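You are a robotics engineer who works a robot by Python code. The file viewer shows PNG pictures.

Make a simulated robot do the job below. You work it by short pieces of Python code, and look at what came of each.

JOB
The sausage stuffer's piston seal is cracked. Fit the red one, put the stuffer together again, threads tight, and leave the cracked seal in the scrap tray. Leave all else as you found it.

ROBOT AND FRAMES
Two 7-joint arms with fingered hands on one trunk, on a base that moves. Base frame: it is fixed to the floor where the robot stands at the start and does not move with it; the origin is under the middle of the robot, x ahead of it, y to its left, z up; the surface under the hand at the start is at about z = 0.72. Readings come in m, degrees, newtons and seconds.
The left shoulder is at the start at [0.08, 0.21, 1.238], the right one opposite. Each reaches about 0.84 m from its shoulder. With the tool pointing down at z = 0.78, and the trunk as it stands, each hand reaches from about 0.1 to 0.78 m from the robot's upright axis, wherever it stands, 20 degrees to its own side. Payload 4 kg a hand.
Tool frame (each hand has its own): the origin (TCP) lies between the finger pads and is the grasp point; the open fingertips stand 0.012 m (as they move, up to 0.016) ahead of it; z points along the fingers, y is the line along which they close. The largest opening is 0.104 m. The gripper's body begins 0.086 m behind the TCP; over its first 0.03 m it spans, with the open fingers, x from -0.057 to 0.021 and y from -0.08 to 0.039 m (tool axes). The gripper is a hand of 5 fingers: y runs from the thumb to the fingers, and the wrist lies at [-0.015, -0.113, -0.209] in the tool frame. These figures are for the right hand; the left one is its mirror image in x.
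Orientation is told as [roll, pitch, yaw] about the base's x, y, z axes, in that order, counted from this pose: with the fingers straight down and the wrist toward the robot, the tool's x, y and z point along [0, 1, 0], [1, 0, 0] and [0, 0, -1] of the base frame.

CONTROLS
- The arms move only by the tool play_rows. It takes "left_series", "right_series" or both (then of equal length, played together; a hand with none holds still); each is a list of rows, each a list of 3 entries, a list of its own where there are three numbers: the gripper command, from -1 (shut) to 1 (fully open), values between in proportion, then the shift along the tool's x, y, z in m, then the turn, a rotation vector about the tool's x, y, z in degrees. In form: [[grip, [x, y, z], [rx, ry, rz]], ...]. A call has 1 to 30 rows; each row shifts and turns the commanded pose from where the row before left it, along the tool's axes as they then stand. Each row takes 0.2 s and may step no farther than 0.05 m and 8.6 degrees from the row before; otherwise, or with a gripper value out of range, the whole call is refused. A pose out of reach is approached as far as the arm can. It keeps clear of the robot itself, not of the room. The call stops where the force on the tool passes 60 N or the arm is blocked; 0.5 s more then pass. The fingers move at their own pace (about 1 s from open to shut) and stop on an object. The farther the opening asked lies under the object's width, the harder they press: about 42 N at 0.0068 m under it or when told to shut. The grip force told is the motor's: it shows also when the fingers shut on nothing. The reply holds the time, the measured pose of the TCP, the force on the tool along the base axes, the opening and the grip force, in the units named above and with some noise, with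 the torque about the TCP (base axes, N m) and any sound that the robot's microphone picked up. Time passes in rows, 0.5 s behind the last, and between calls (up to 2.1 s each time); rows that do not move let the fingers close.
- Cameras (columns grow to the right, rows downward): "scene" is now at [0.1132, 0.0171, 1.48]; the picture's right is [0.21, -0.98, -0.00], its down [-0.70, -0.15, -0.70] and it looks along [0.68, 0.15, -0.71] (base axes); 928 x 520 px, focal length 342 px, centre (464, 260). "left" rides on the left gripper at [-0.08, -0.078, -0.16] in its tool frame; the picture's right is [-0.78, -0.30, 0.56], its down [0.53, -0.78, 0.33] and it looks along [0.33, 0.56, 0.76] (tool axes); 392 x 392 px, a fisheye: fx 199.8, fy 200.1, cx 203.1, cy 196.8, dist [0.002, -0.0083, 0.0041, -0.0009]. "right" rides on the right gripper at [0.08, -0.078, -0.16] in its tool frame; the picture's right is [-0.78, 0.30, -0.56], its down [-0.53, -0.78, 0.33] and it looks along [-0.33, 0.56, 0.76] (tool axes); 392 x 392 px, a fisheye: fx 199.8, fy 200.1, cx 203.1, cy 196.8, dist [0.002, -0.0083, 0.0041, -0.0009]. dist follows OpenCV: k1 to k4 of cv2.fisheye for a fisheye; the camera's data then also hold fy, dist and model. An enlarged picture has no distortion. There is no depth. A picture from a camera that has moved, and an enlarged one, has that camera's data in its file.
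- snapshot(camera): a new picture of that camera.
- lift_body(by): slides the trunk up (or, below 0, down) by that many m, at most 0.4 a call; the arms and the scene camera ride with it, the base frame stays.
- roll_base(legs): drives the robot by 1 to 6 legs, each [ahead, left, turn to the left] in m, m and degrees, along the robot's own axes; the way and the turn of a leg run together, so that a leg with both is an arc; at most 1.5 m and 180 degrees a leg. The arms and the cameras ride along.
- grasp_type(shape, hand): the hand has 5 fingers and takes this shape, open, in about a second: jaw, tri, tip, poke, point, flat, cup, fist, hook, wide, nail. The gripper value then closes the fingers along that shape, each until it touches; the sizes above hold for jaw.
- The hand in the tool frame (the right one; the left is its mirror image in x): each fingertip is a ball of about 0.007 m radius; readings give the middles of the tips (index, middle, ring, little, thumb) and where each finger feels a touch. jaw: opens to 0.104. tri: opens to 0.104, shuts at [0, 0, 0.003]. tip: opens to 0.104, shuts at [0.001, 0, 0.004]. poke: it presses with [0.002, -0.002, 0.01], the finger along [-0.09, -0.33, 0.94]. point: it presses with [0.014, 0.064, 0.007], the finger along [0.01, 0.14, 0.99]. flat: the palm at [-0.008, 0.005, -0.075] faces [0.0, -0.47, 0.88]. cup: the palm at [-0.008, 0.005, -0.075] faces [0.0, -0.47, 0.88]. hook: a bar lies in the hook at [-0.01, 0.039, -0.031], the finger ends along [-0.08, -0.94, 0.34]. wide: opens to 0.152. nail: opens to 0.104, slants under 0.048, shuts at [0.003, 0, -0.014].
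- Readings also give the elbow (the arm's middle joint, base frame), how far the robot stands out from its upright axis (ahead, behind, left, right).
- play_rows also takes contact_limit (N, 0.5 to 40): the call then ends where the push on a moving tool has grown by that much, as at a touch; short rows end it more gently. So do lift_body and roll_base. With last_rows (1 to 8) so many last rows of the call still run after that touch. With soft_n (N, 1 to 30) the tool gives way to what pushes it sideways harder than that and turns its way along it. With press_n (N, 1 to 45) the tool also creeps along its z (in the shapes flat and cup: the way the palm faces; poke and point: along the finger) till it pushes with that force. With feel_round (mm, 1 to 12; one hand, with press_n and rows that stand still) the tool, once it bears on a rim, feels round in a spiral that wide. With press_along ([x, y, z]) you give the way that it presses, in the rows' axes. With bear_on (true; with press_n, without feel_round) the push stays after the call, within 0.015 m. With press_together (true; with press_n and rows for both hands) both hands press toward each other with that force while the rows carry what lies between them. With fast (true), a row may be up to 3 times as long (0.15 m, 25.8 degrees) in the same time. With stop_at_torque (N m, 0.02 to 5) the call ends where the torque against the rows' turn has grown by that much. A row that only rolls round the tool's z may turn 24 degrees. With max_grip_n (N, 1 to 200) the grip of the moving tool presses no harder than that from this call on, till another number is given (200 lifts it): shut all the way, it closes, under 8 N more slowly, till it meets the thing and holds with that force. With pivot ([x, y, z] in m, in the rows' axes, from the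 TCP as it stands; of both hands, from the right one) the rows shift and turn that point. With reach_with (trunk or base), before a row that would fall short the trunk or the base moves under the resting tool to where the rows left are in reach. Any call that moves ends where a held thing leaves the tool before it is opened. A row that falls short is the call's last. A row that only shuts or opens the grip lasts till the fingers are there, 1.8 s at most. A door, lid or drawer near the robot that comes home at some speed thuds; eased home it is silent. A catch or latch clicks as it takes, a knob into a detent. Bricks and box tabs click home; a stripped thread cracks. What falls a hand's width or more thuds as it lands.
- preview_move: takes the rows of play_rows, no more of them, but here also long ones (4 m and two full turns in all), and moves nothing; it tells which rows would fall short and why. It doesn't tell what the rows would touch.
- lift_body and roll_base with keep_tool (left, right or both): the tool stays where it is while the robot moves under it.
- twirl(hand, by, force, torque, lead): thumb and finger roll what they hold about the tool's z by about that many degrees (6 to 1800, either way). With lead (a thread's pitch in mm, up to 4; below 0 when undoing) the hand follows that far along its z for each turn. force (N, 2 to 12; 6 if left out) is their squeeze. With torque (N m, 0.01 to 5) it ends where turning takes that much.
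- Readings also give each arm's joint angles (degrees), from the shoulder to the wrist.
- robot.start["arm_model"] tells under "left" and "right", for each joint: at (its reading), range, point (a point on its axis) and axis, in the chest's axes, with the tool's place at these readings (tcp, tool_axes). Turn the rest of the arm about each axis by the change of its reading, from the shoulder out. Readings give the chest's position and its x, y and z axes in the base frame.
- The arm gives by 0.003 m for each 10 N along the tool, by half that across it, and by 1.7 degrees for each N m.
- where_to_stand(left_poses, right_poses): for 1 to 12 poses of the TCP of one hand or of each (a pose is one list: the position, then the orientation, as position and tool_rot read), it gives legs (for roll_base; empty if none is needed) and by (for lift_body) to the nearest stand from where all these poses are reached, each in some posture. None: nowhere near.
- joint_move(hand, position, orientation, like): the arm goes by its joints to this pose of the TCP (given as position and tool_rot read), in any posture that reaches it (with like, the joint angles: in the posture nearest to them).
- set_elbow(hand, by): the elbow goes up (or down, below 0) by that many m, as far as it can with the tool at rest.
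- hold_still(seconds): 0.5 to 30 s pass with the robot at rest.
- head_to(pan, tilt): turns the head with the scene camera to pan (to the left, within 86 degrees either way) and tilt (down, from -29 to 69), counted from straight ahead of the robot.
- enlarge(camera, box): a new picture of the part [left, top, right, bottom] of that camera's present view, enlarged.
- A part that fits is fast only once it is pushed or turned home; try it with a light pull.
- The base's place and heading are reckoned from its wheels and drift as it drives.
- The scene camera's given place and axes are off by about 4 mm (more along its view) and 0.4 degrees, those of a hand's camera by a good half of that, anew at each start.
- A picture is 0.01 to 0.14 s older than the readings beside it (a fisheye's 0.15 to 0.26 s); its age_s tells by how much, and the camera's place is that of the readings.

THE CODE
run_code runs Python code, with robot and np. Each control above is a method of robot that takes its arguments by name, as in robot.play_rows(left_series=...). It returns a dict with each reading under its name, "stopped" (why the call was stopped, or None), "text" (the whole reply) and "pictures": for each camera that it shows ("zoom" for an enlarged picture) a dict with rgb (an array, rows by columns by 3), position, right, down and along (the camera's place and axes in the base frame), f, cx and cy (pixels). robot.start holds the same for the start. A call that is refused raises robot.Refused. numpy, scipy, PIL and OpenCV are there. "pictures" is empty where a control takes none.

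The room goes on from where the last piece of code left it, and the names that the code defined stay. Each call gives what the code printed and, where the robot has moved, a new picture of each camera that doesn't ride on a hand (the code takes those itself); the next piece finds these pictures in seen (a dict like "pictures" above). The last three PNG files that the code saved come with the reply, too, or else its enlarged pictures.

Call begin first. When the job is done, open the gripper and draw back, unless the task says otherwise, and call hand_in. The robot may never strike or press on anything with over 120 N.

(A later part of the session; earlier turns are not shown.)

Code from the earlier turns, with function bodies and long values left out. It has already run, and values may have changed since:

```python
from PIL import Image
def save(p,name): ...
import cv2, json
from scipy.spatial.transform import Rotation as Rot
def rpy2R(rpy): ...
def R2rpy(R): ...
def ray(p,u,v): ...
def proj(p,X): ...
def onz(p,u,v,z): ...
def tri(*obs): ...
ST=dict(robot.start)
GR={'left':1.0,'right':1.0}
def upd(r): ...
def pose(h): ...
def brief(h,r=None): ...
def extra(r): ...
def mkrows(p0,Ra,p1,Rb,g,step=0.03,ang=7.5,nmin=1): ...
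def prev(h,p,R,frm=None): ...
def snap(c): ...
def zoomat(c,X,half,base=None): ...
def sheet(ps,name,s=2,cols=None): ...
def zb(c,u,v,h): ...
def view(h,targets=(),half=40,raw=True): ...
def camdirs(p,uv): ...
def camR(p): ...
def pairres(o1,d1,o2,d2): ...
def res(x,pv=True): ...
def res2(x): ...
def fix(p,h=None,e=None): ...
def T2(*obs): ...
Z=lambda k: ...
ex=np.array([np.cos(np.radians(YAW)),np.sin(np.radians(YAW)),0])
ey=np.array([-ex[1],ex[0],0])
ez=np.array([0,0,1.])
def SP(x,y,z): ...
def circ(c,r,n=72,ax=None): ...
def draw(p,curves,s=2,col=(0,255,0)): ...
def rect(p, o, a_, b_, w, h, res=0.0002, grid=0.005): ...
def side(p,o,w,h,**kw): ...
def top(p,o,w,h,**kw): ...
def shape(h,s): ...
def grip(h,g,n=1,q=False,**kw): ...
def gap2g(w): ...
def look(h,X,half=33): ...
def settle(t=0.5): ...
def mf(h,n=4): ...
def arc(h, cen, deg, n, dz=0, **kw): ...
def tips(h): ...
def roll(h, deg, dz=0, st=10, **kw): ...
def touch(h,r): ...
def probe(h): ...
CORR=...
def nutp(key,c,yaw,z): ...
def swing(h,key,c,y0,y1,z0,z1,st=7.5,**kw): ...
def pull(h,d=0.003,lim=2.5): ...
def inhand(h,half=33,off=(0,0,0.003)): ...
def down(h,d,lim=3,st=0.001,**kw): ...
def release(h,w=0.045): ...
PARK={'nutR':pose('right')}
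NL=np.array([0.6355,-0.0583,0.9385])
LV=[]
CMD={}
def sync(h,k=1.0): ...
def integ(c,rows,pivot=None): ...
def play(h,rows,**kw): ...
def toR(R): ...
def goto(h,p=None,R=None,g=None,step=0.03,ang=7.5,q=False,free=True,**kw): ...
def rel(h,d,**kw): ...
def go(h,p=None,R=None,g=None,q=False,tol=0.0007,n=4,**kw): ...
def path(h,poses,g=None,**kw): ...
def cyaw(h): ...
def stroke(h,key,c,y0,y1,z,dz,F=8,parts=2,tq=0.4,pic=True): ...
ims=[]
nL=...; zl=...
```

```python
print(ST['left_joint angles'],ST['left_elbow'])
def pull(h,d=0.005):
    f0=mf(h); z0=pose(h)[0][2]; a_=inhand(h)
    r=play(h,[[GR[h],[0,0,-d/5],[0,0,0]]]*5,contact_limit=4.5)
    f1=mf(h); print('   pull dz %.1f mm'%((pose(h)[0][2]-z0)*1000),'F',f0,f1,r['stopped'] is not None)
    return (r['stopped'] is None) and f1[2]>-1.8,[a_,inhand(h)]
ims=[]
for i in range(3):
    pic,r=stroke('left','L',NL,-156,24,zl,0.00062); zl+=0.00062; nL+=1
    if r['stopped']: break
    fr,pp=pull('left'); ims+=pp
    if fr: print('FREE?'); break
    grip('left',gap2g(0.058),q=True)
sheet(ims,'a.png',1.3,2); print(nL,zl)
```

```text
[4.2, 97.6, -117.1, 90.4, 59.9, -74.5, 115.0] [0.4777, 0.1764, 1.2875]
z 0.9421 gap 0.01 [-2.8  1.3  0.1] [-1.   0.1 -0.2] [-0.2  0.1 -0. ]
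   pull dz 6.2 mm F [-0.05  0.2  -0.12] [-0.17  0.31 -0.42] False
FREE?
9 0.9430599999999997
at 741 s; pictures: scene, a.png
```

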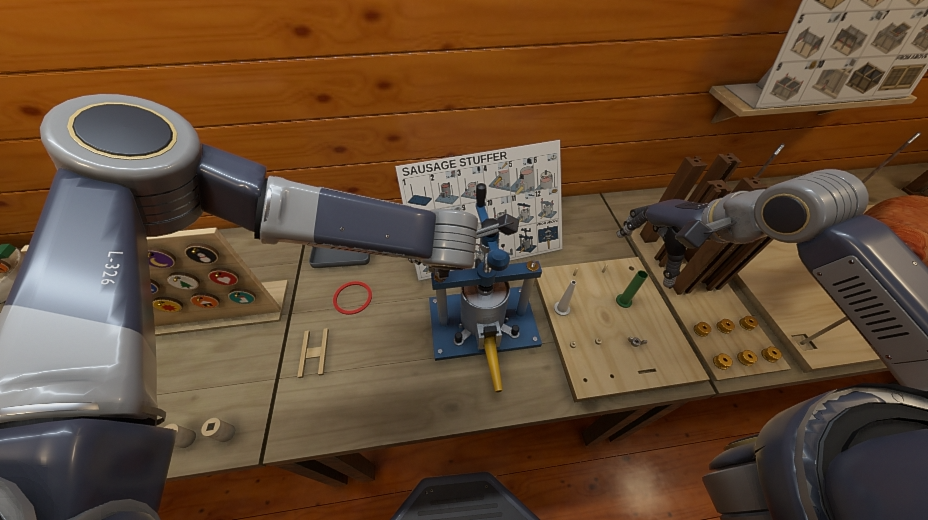

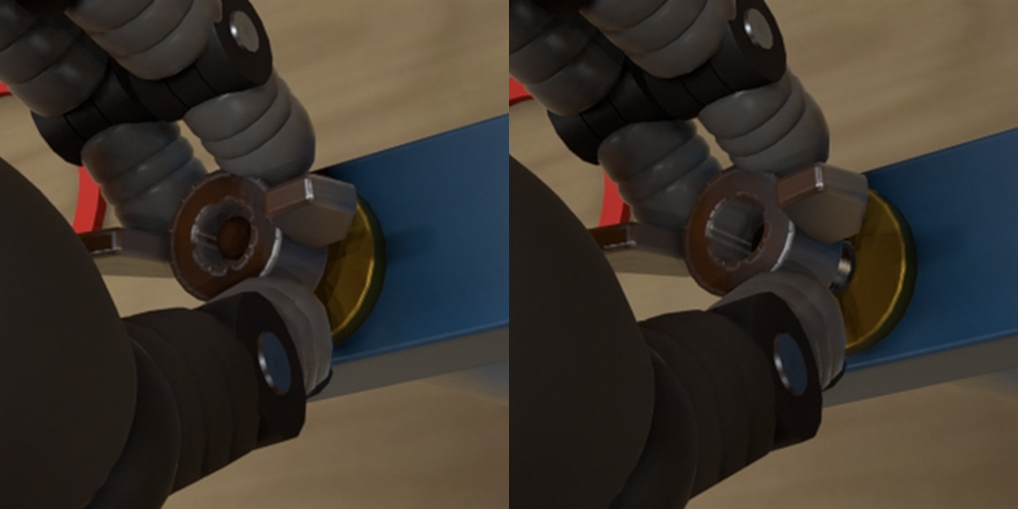

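```python
r=play('left',[[-1,[0,0,-0.002],[0,0,0]]]*8); print(mf('left'),pose('left')[0]); ims=[inhand('left')]
rel('left',[0,0,0.015],q=True,step=0.01)
goto('left',[0.60,0.06,0.98],[0,0,5],q=True,step=0.015,ang=6)
r=upd(robot.set_elbow(hand='left',by=-0.18)); print(ST['left_elbow'],ST['left_joint angles']); sync('left')
goto('left',[0.48,0.16,0.86],[0,0,0],step=0.02)
go('left',[0.48,0.16,0.75],[0,0,0],step=0.02,n=1); print(ST['left_elbow'],ST['left_joint angles'])
r=down('left',0.024,3); print(mf('left'),ST['left_touch'])
ims.append(inhand('left')); sheet(ims,'a.png',1.5)
```

```text
[ 0.14  0.21 -0.43] [ 0.6342 -0.0591  0.9634]
[0.3538, 0.3307, 1.1333] [44.1, 69.9, -88.0, 112.6, 38.5, -83.3, 65.3]
left t 755.3 p [0.4808, 0.1611, 0.8599] rot [0.1, 0.0, -0.4] F [-0.2, 0.4, -1.0] M [0.02, 0.0, -0.01] gap 0.0103 gf 5.5 stop: None
left t 760.3 p [0.4797, 0.1624, 0.7498] rot [0.1, 0.0, 0.0] F [-1.0, 0.6, -0.6] M [-0.01, -0.06, 0.05] gap 0.0122 gf 5.6 stop: None
   err mm [-0.3  2.4 -0.2] iters 1
[0.1369, 0.344, 1.0619] [92.6, 51.8, -136.1, 104.5, 3.8, -39.8, 54.8]
left t 765.4 p [0.4809, 0.1589, 0.7322] rot [0.0, 0.0, 0.0] F [-0.3, 0.7, 1.5] M [-0.02, 0.0, 0.0] gap 0.0099 gf 7.1 stop: stopped in row 21 (left hand): the force on the tool changed by as much as was asked; the commanded pose now lies on the row's line, as far along as the tool got
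[-0.23 -0.25  1.36] [[-0.006, 0.0083, 0.0053], [0.0071, 0.0088, 0.0051], None, None, [0.0, -0.0073, 0.0034]]
at 768 s; pictures: scene, a.png
```

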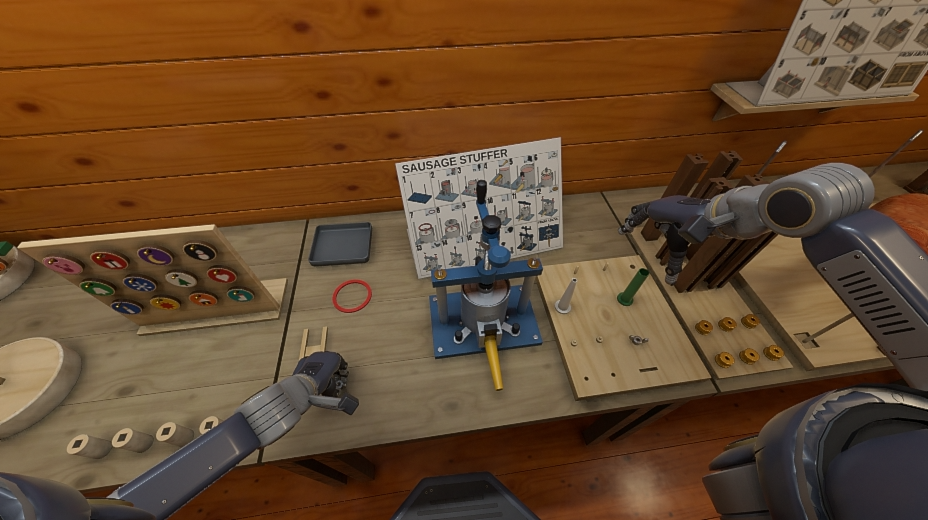

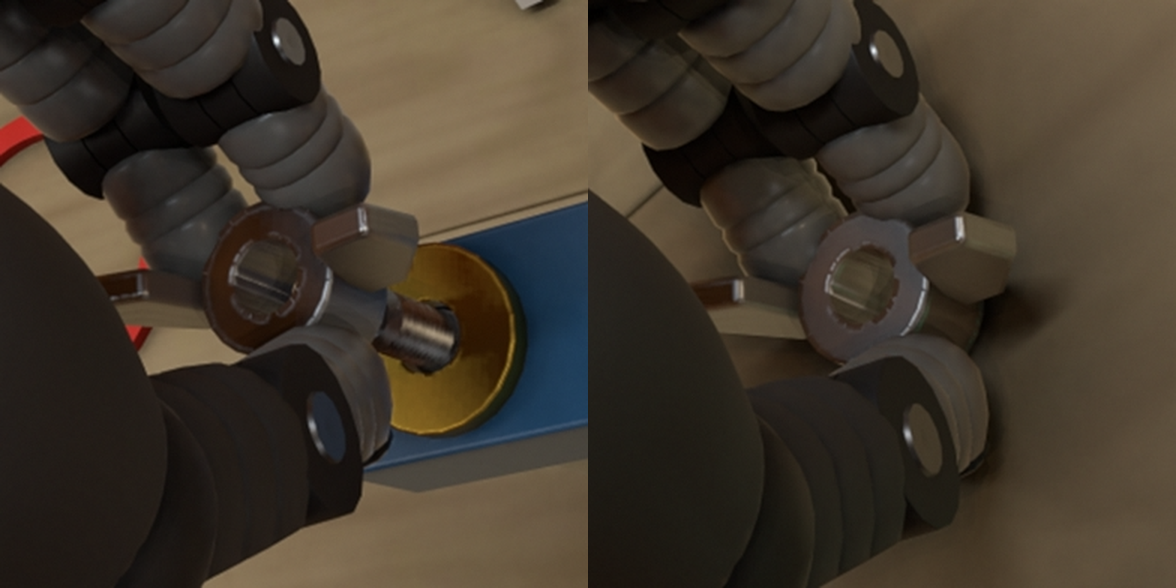

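```python
release('left',0.042); PARK['nutL']=pose('left')
rel('left',[0,0,0.03],step=0.008,q=True); settle()
ims=[top(look('left',[0.481,0.159,0.733],33),[0.481,0.159,0.733],0.06,0.06,res=0.06/784)]
goto('left',[0.50,0.14,0.95],[0,0,-10],q=True)
goto('left',[0.57,0.08,0.93],[-15,-15,-20],q=True)
KN=np.array([0.6503,-0.1521,1.0598])
grip('right',gap2g(0.058),q=True,max_grip_n=20)
goto('right',[0.62,-0.30,1.13],[0,0,60],q=True)
go('right',KN+[0,0,0.035],[0,0,102],n=2); print(ST['right_joint angles'],ST['right_elbow'])
z=look('right',KN,40)
ims.append(top(z,KN,0.08,0.08,res=0.08/784))
sheet(ims,'a.png',1)
zl_=look('left',SP(0,0,1.04),30); sheet([side(zl_,SP(0,0,1.035),0.1,0.1,res=0.1/784),zl_|{'rgb':cv2.resize(zl_['rgb'],(784,784))}],'b.png',1); print(zl_['position'])
```

```text
right t 788.6 p [0.6504, -0.1529, 1.0945] rot [-0.1, -0.2, 101.9] F [-0.1, -0.4, 0.0] M [0.01, 0.01, -0.04] gap 0.0577 gf 0.1 stop: None
   err mm [ 0.1 -0.8 -0.3] iters 2
[33.4, 85.3, -68.3, 72.8, 109.8, -88.1, -54.7] [0.4901, -0.4663, 1.2049]
[0.4423 0.0901 1.0782]
at 789 s; pictures: scene, a.png, b.png
```

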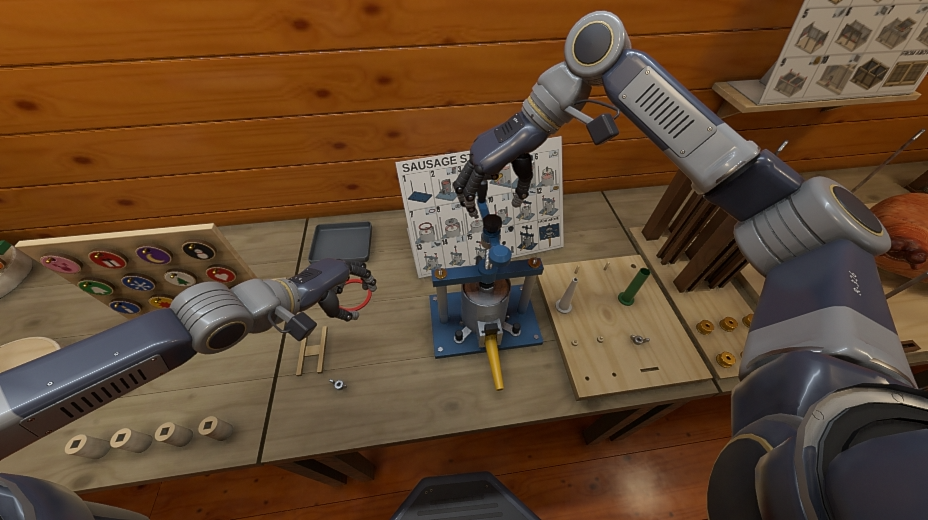

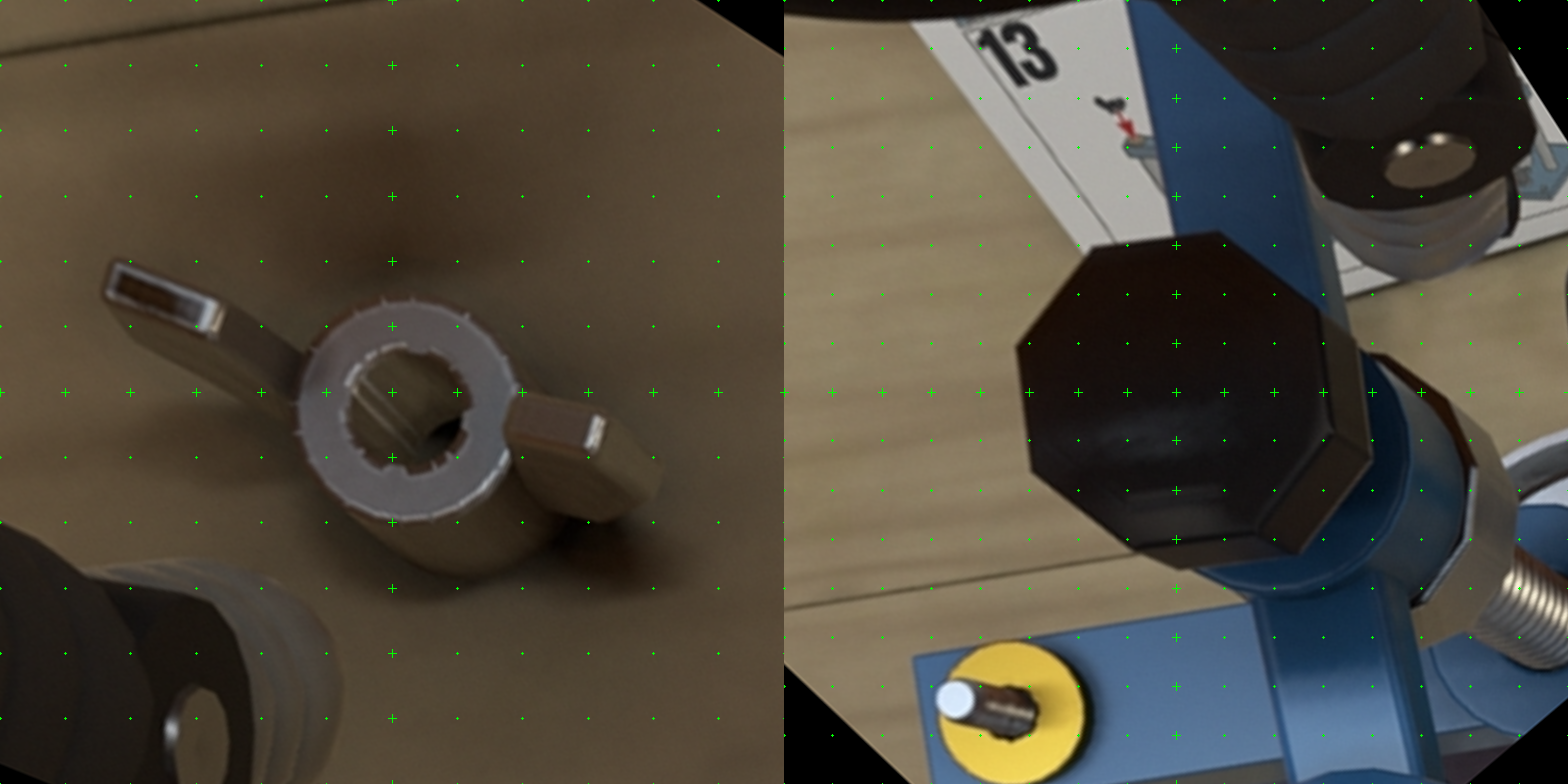

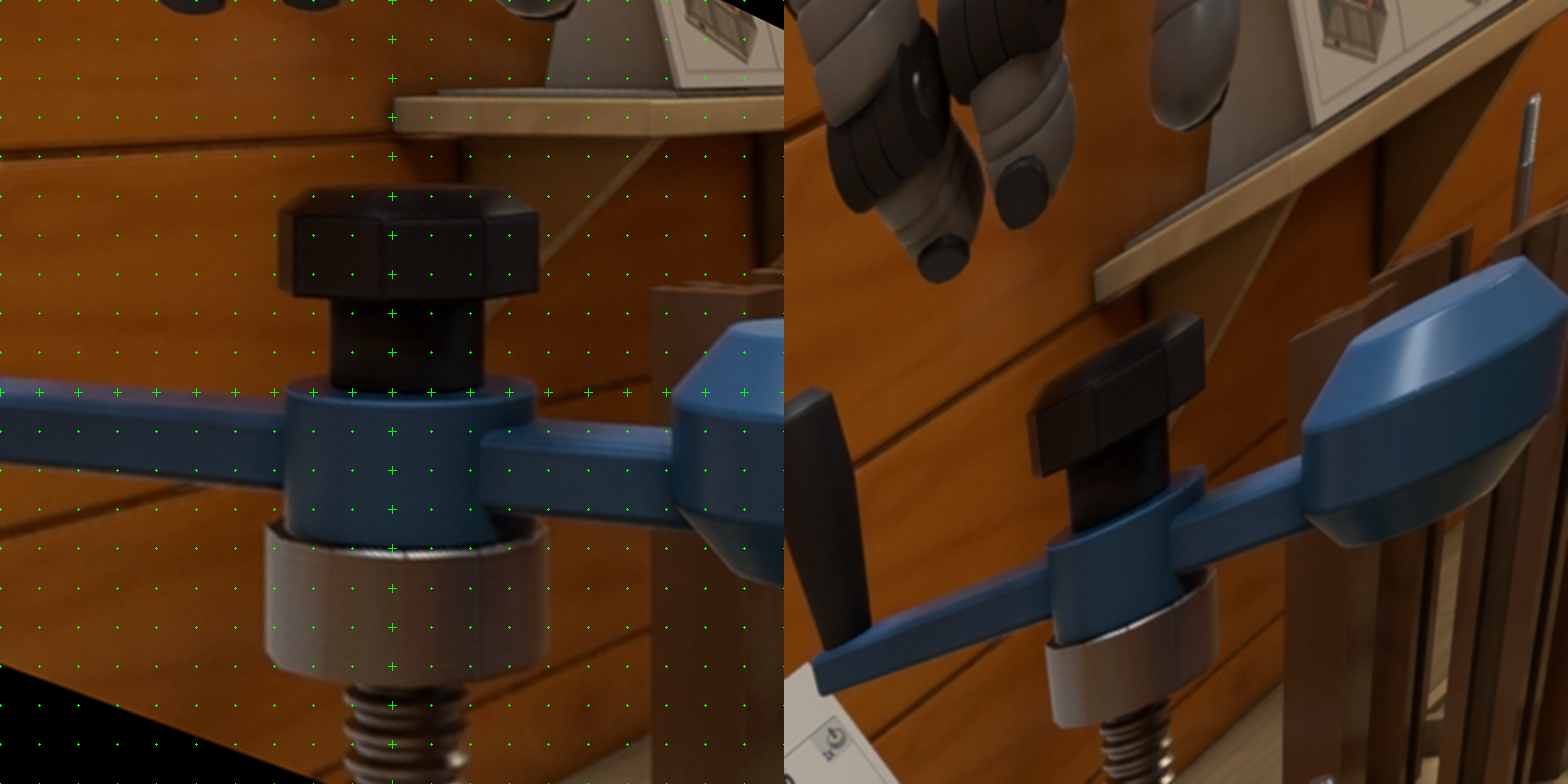

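```python
go('right',[KN[0],KN[1],1.0465],[0,0,97],contact_limit=4,step=0.008,n=2)
grip('right',-1,n=1,max_grip_n=8,q=True); r=grip('right',-1,n=4)
r=grip('right',-1,n=5,max_grip_n=25); print(r['right_fingertips'])
BAR0=pose('right')
def lv(name='a.png'):
    a_=look('left',SP(0,0,1.04),30); b_=look('left',SP(0,0.095,0.925),25)
    s=look('scene',SP(0,0,0.95),50)
    im=np.vstack([np.hstack([cv2.resize(a_['rgb'],(464,464)),cv2.resize(b_['rgb'],(464,464))]),s['rgb']])
    Image.fromarray(im).save(name)
lv('a.png')
for i in range(4):
    r=play('right',[[-1,[0,0,-0.001],[0,0,0]]]*2,contact_limit=20); f=mf('right'); print(pose('right')[0],f,ST['right_moment'],ST['right_finger_gap'],r['stopped'])
lv('b.png')
```

```text
right t 791.6 p [0.6505, -0.1516, 1.0464] rot [-0.1, 0.0, 97.2] F [0.3, 0.3, 0.2] M [0.01, -0.04, 0.03] gap 0.0577 gf 0.1 stop: None
   err mm [ 0.2  0.5 -0.1] iters 0
right t 794.4 p [0.6498, -0.1528, 1.0453] rot [-0.1, -0.1, 97.2] F [-0.5, -0.1, 0.4] M [0.09, -0.06, -0.04] gap 0.019 gf 6.9 stop: None
   > left_mean force: [0.16, -0.04, -0.05]
   > right_mean force: [-0.12, 0.46, -0.11]
   > right_touch: [[0.0072, 0.0149, -0.0012], [-0.0062, 0.0139, 0.0094], -, -, [-0.0012, -0.0167, -0.0027]]
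   > right joints allow a turn about the tool's z of: [220.0, -110.0]
right t 796.4 p [0.65, -0.1528, 1.0449] rot [-0.2, -0.3, 97.1] F [0.2, -0.8, -0.8] M [0.14, -0.04, -0.03] gap 0.0175 gf 17.1 stop: None
   > left_mean force: [-0.18, 0.07, 0.09]
   > right_mean force: [0.0, -0.18, 0.12]
   > right_touch: [[0.0075, 0.0139, -0.0012], [-0.0062, 0.0135, 0.0095], -, -, [-0.0013, -0.0159, -0.0028]]
   > right joints allow a turn about the tool's z of: [220.0, -110.0]
[[0.009, 0.0139, 0.0044], [-0.0091, 0.0159, 0.0032], [-0.0255, -0.0038, -0.066], [-0.0367, -0.0066, -0.0714], [-0.0001, -0.019, 0.0024]]
[ 0.6502 -0.1519  1.0451] [ 0.35  0.13 -3.74] [0.21, -0.02, -0.03] 0.0166 None
[ 0.6498 -0.1513  1.0479] [ 0.26  2.04 -6.51] [0.22, -0.02, -0.06] 0.0166 None
[ 0.6507 -0.1515  1.0492] [ 0.37  1.85 -9.38] [0.21, -0.07, -0.02] 0.017 None
[ 0.6495 -0.1501  1.0512] [ 0.7   1.01 -9.12] [0.14, -0.08, 0.04] 0.017 None
at 804 s; pictures: scene, a.png, b.png
```

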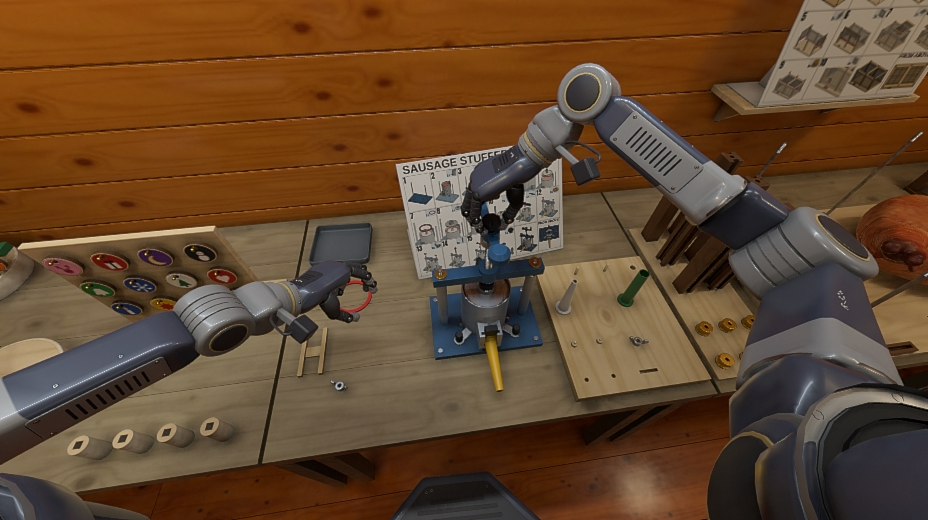

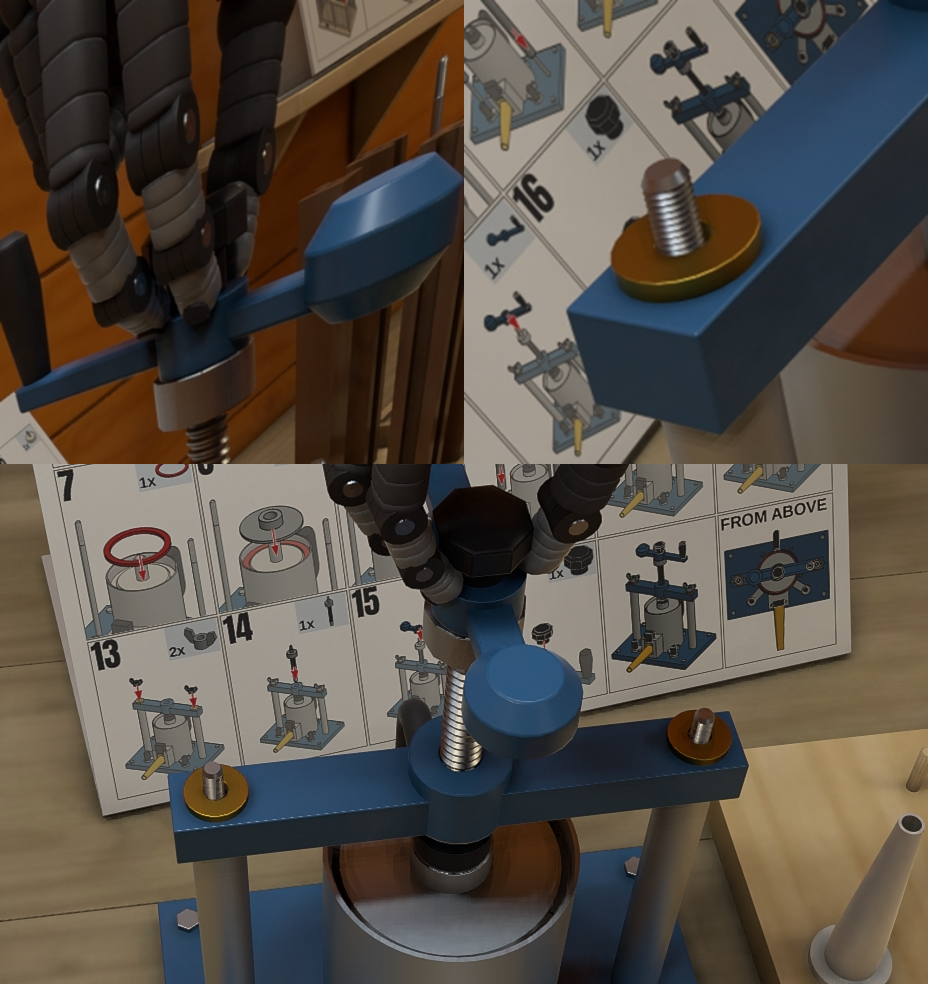

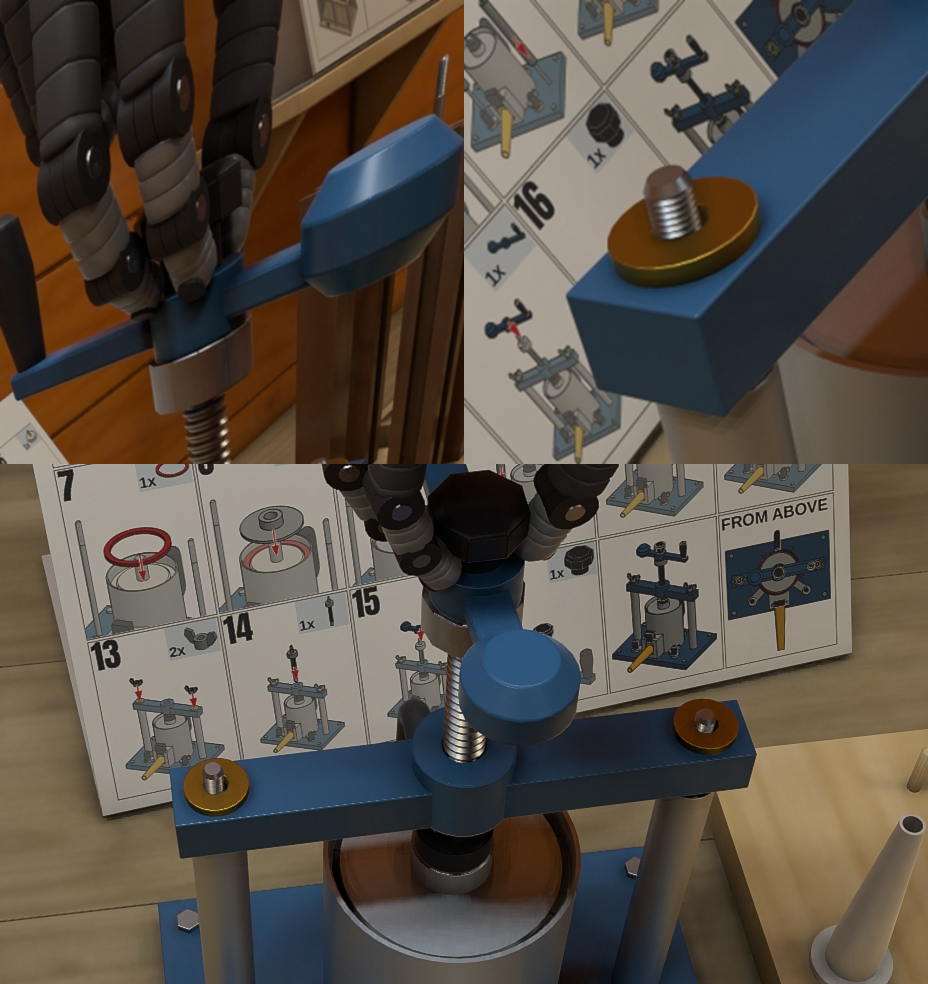

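```python
for i in range(11):
    r=rel('right',[0,0,0.004],step=0.001,q=True,free=False,contact_limit=12); f=mf('right'); print(pose('right')[0],f,ST['right_moment'],ST['right_finger_gap'],r['stopped'])
    if r['stopped'] or f[2]<-16: break
    if i==5: lv('a.png')
lv('b.png')
```

```text
[ 0.6507 -0.1518  1.0585] [ 0.97  1.56 -9.18] [0.25, -0.12, -0.02] 0.017 None
[ 0.6497 -0.1518  1.0626] [ 0.6   2.01 -9.8 ] [0.22, -0.13, -0.02] 0.017 None
[ 0.6502 -0.1513  1.067 ] [ 0.85  2.12 -9.88] [0.22, -0.11, -0.03] 0.017 None
[ 0.6489 -0.151   1.0712] [ 0.31  1.72 -9.49] [0.19, 0.03, 0.12] 0.018 None
[ 0.6486 -0.1512  1.0748] [ 0.56  1.58 -9.69] [0.21, -0.06, -0.08] 0.0171 None
[ 0.6492 -0.1513  1.0798] [ 0.41  2.4  -9.64] [0.21, -0.12, -0.09] 0.0175 None
[ 0.6503 -0.1518  1.0821] [ 0.37  2.52 -9.74] [0.26, -0.05, -0.02] 0.0177 None
[ 0.6488 -0.1511  1.0883] [ 0.28 -0.03 -6.4 ] [0.2, -0.02, -0.05] 0.0173 None
[ 0.6499 -0.1518  1.0903] [ 0.17  0.09 -8.83] [0.01, -0.01, 0.03] 0.0177 None
[ 0.649  -0.1516  1.0952] [ 0.15  0.07 -8.88] [0.03, -0.03, 0.0] 0.0177 None
[ 0.6484 -0.1521  1.0972] [-0.09  0.01 -8.8 ] [0.02, 0.0, 0.0] 0.0177 None
at 829 s; pictures: scene, a.png, b.png
```

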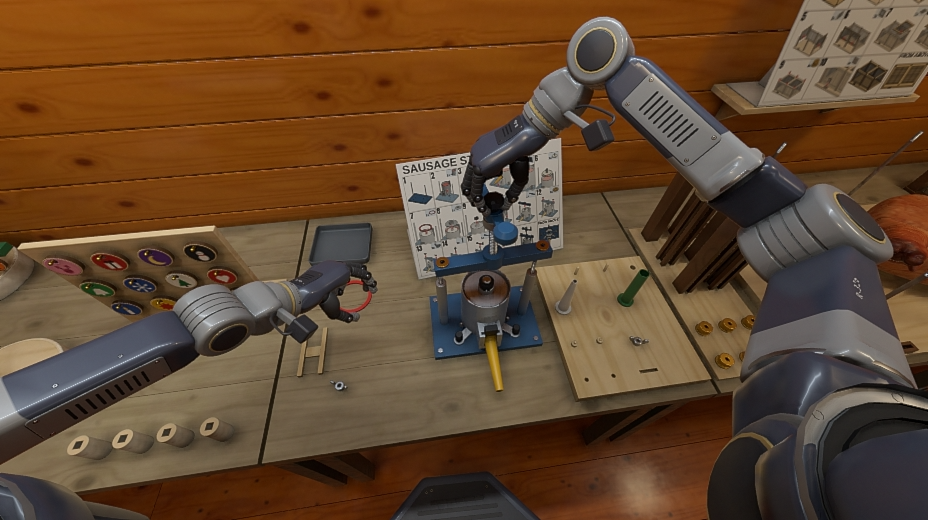

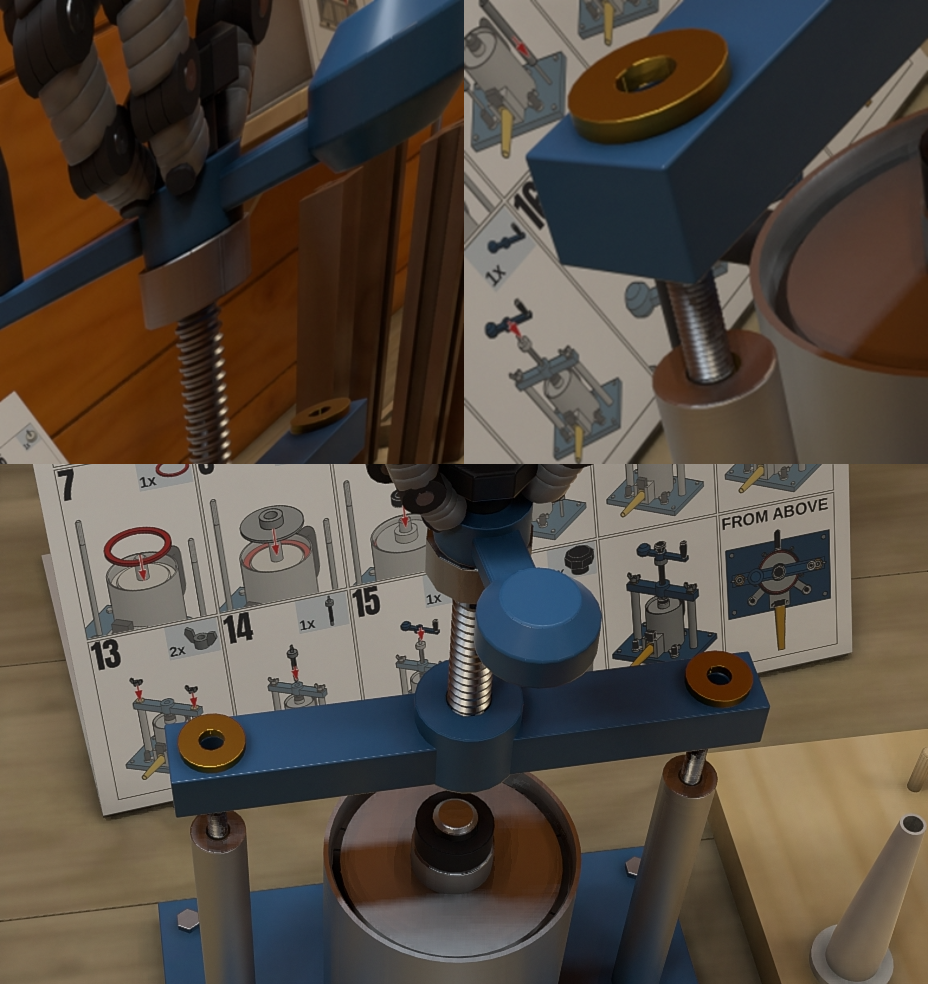

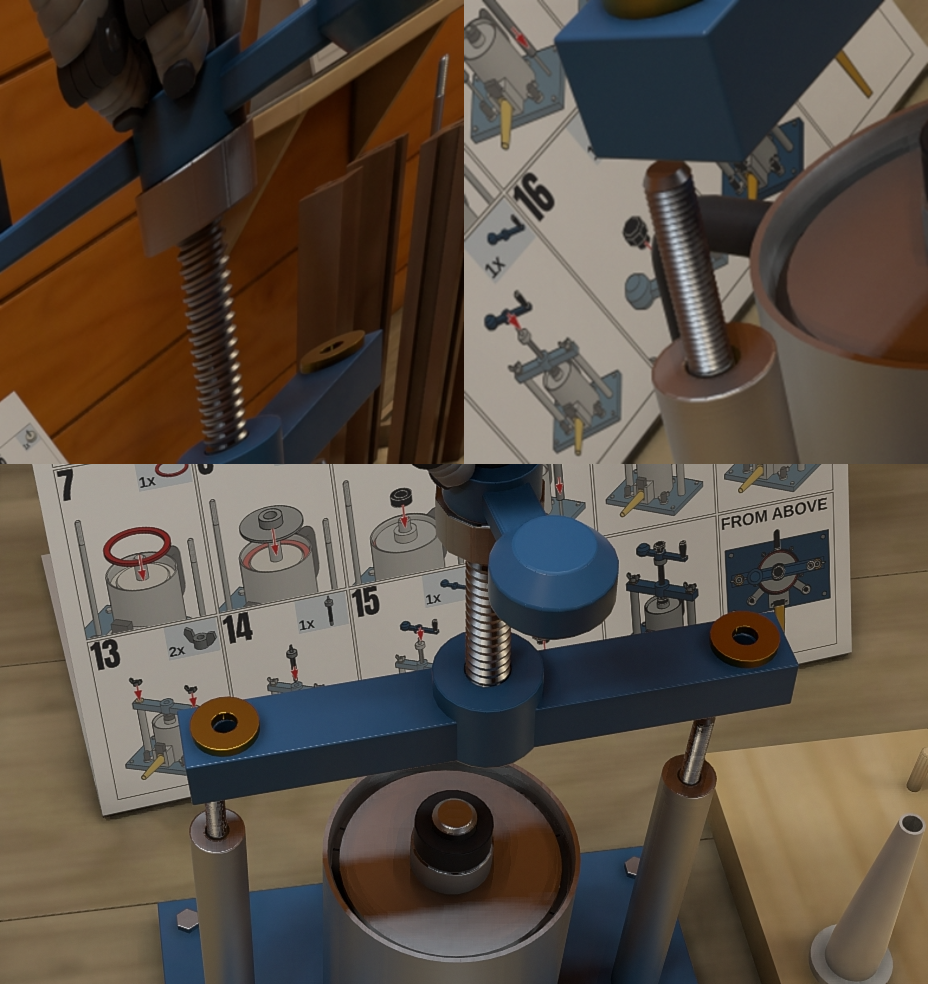

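```python
BARFREE=(pose('right'),CMD['right'])
p,R=CMD['right']
Rn=Rot.from_rotvec(np.radians(-2.5)*ex).as_matrix()@R
goto('right',p+[0,0,0.03],Rn,step=0.004,ang=0.5)
goto('right',p+[0,0,0.10],Rn,step=0.008); settle()
print(ST['right_joint angles'],ST['right_elbow'])
goto('left',[0.56,0.08,0.90],[-20,-25,-20],q=True); settle()
a_=look('left',SP(0,0,1.05),75); b_=look('left',SP(0,0,1.05),25)
sheet([side(a_,SP(0,0,1.07),0.26,0.26,res=0.26/784,grid=0.01),side(b_,SP(0,0,1.05),0.08,0.08,res=0.08/784)],'a.png',1); print(a_['position'])
save(look('scene',SP(0,0,0.88),30),'b.png')
```

```text
right t 831.2 p [0.6493, -0.151, 1.128] rot [0.1, 2.4, 97.3] F [-0.7, -0.2, -9.0] M [0.06, 0.0, 0.0] gap 0.0177 gf 25.2 stop: None
right t 833.8 p [0.6481, -0.1519, 1.1984] rot [-0.3, 2.6, 97.0] F [0.3, -0.4, -8.4] M [0.06, 0.01, 0.0] gap 0.0177 gf 25.6 stop: None
[30.4, 97.1, -62.1, 68.1, 112.8, -95.0, -44.9] [0.4982, -0.4545, 1.2674]
[0.4162 0.1101 1.0252]
at 836 s; pictures: scene, a.png, b.png
```

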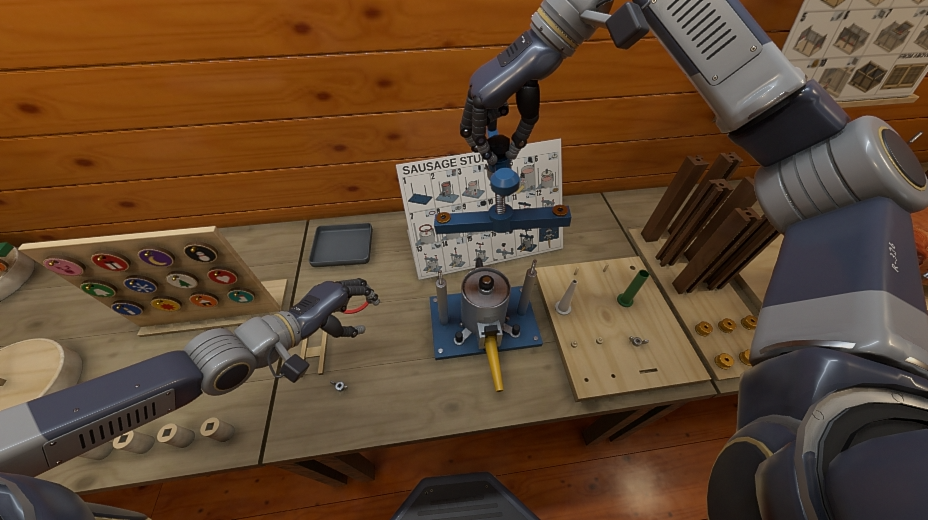

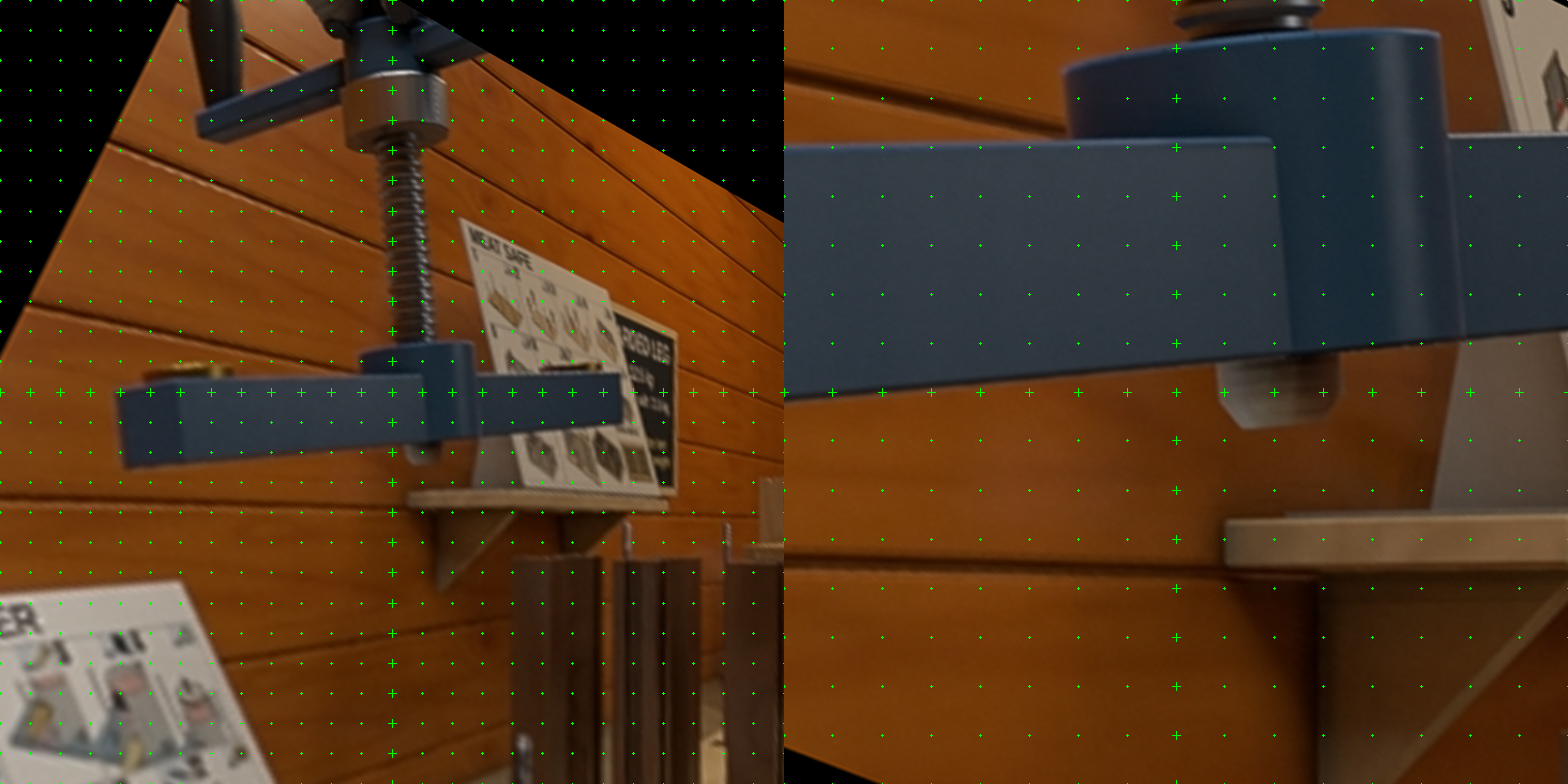

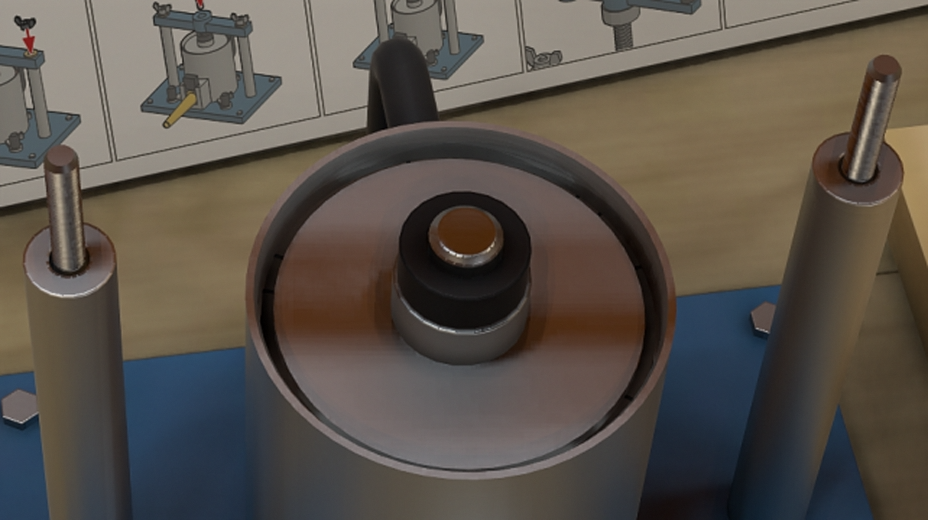

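```python
p,R=BARFREE[1]
Rn=Rot.from_rotvec(np.radians(2.5)*ex).as_matrix()@R
goto('right',None,Rn,step=0.004,ang=0.5); settle()
a_=look('left',SP(0,0,1.05),75)
s=look('scene',SP(0,0,1.09),70)
sheet([side(a_,SP(0,0,1.07),0.26,0.26,res=0.26/784,grid=0.01),rect(s,SP(0,0,1.07),-ey,ez,0.26,0.26,res=0.26/784,grid=0.01)],'a.png',1)
HOLD=np.array([0.60,-0.46,1.06])
print(prev('right',HOLD,Rn)['text'])
goto('right',[0.61,-0.44,1.12],Rn,step=0.012)
goto('right',HOLD,Rn,step=0.01); print(ST['right_joint angles'],ST['right_elbow'])
```

```text
right t 839.0 p [0.6498, -0.1526, 1.1976] rot [0.0, -2.6, 97.3] F [0.4, -0.4, -8.9] M [0.03, 0.02, -0.02] gap 0.0141 gf 25.0 stop: None
every row is in reach
right fingertips at the last pose, as now bent (base frame): [[0.59, -0.457, 1.055], [0.608, -0.455, 1.055], [0.625, -0.466, 1.114], [0.636, -0.466, 1.12], [0.6, -0.466, 1.055]]
right t 841.1 p [0.6488, -0.1512, 1.1982] rot [0.0, -2.4, 97.2] F [-0.2, 0.4, 0.0] M [-0.01, -0.02, 0.04] gap 0.0001 gf 25.1 stop: stopped in row 1 (right hand): the held thing left the tool; the commanded pose is now the measured one
   > right joints allow a turn about the tool's z of: [50.0, -40.0]
   > stopped in row 1 (right hand): the held thing left the tool; the commanded pose is now the measured one
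right t 849.3 p [0.6007, -0.461, 1.0606] rot [0.0, -2.4, 97.2] F [-0.7, -1.0, 0.3] M [0.0, 0.01, 0.0] gap 0.0001 gf 25.5 stop: None
[71.9, 81.1, -71.5, 67.5, 115.0, -105.8, -88.3] [0.3318, -0.5915, 1.1909]
at 850 s; pictures: scene, a.png
```

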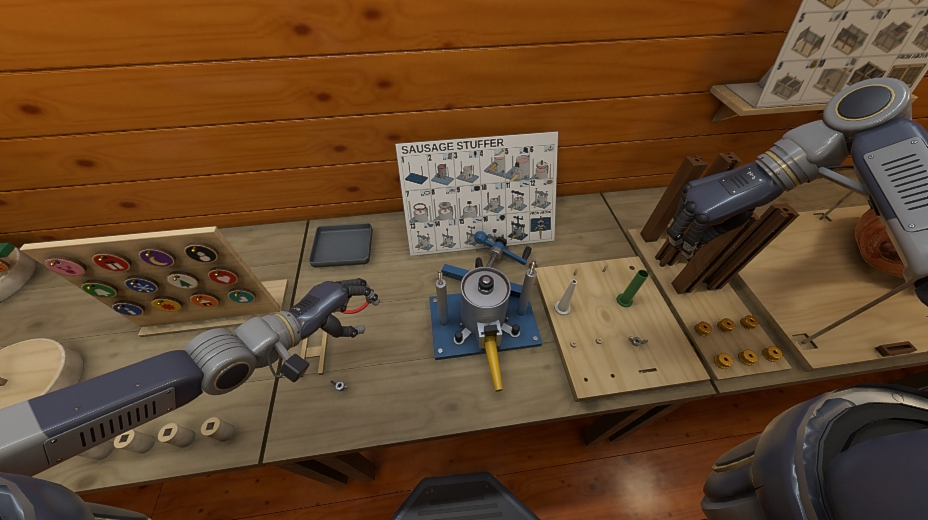

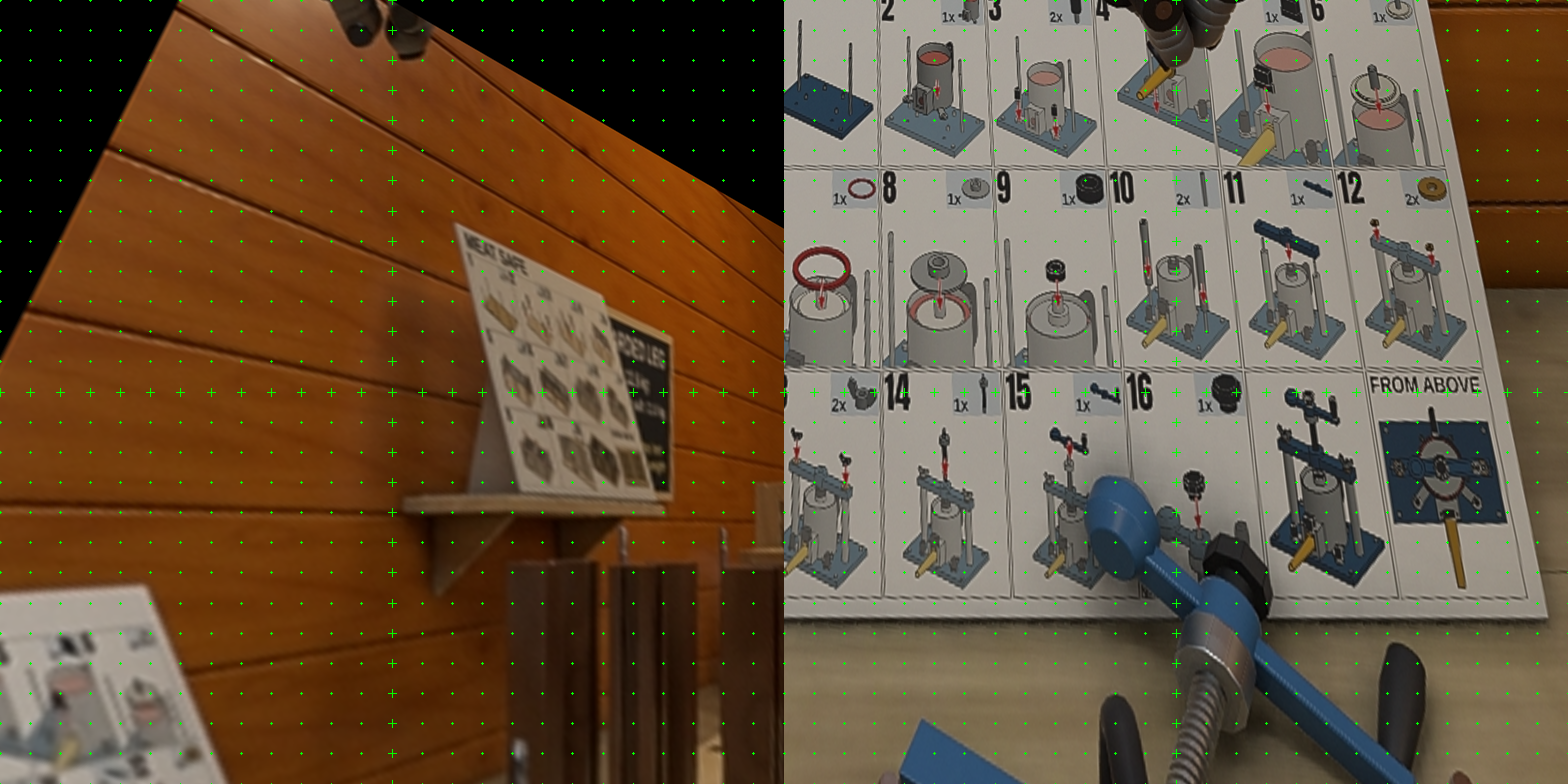

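```python
grip('right',1,q=True,max_grip_n=20)
goto('left',[0.56,0.16,1.0],[0,0,0],q=True)
save(look('scene',[0.72,-0.15,0.76],90),'a.png')
goto('right',[0.70,-0.36,1.06],[0,10,50],q=True)
goto('right',[0.80,-0.28,1.06],[0,15,50]); settle()
b=fix(snap('right'),'right'); z=look('right',[0.78,-0.18,0.74],70); sheet([b,z],'b.png',2); RV1=z
```

```text
right t 858.6 p [0.7975, -0.2799, 1.0604] rot [-0.1, 15.0, 50.0] F [-0.3, 0.5, 0.0] M [0.05, 0.0, 0.0] gap 0.1023 gf 0.0 stop: None
at 859 s; pictures: scene, a.png, b.png
```

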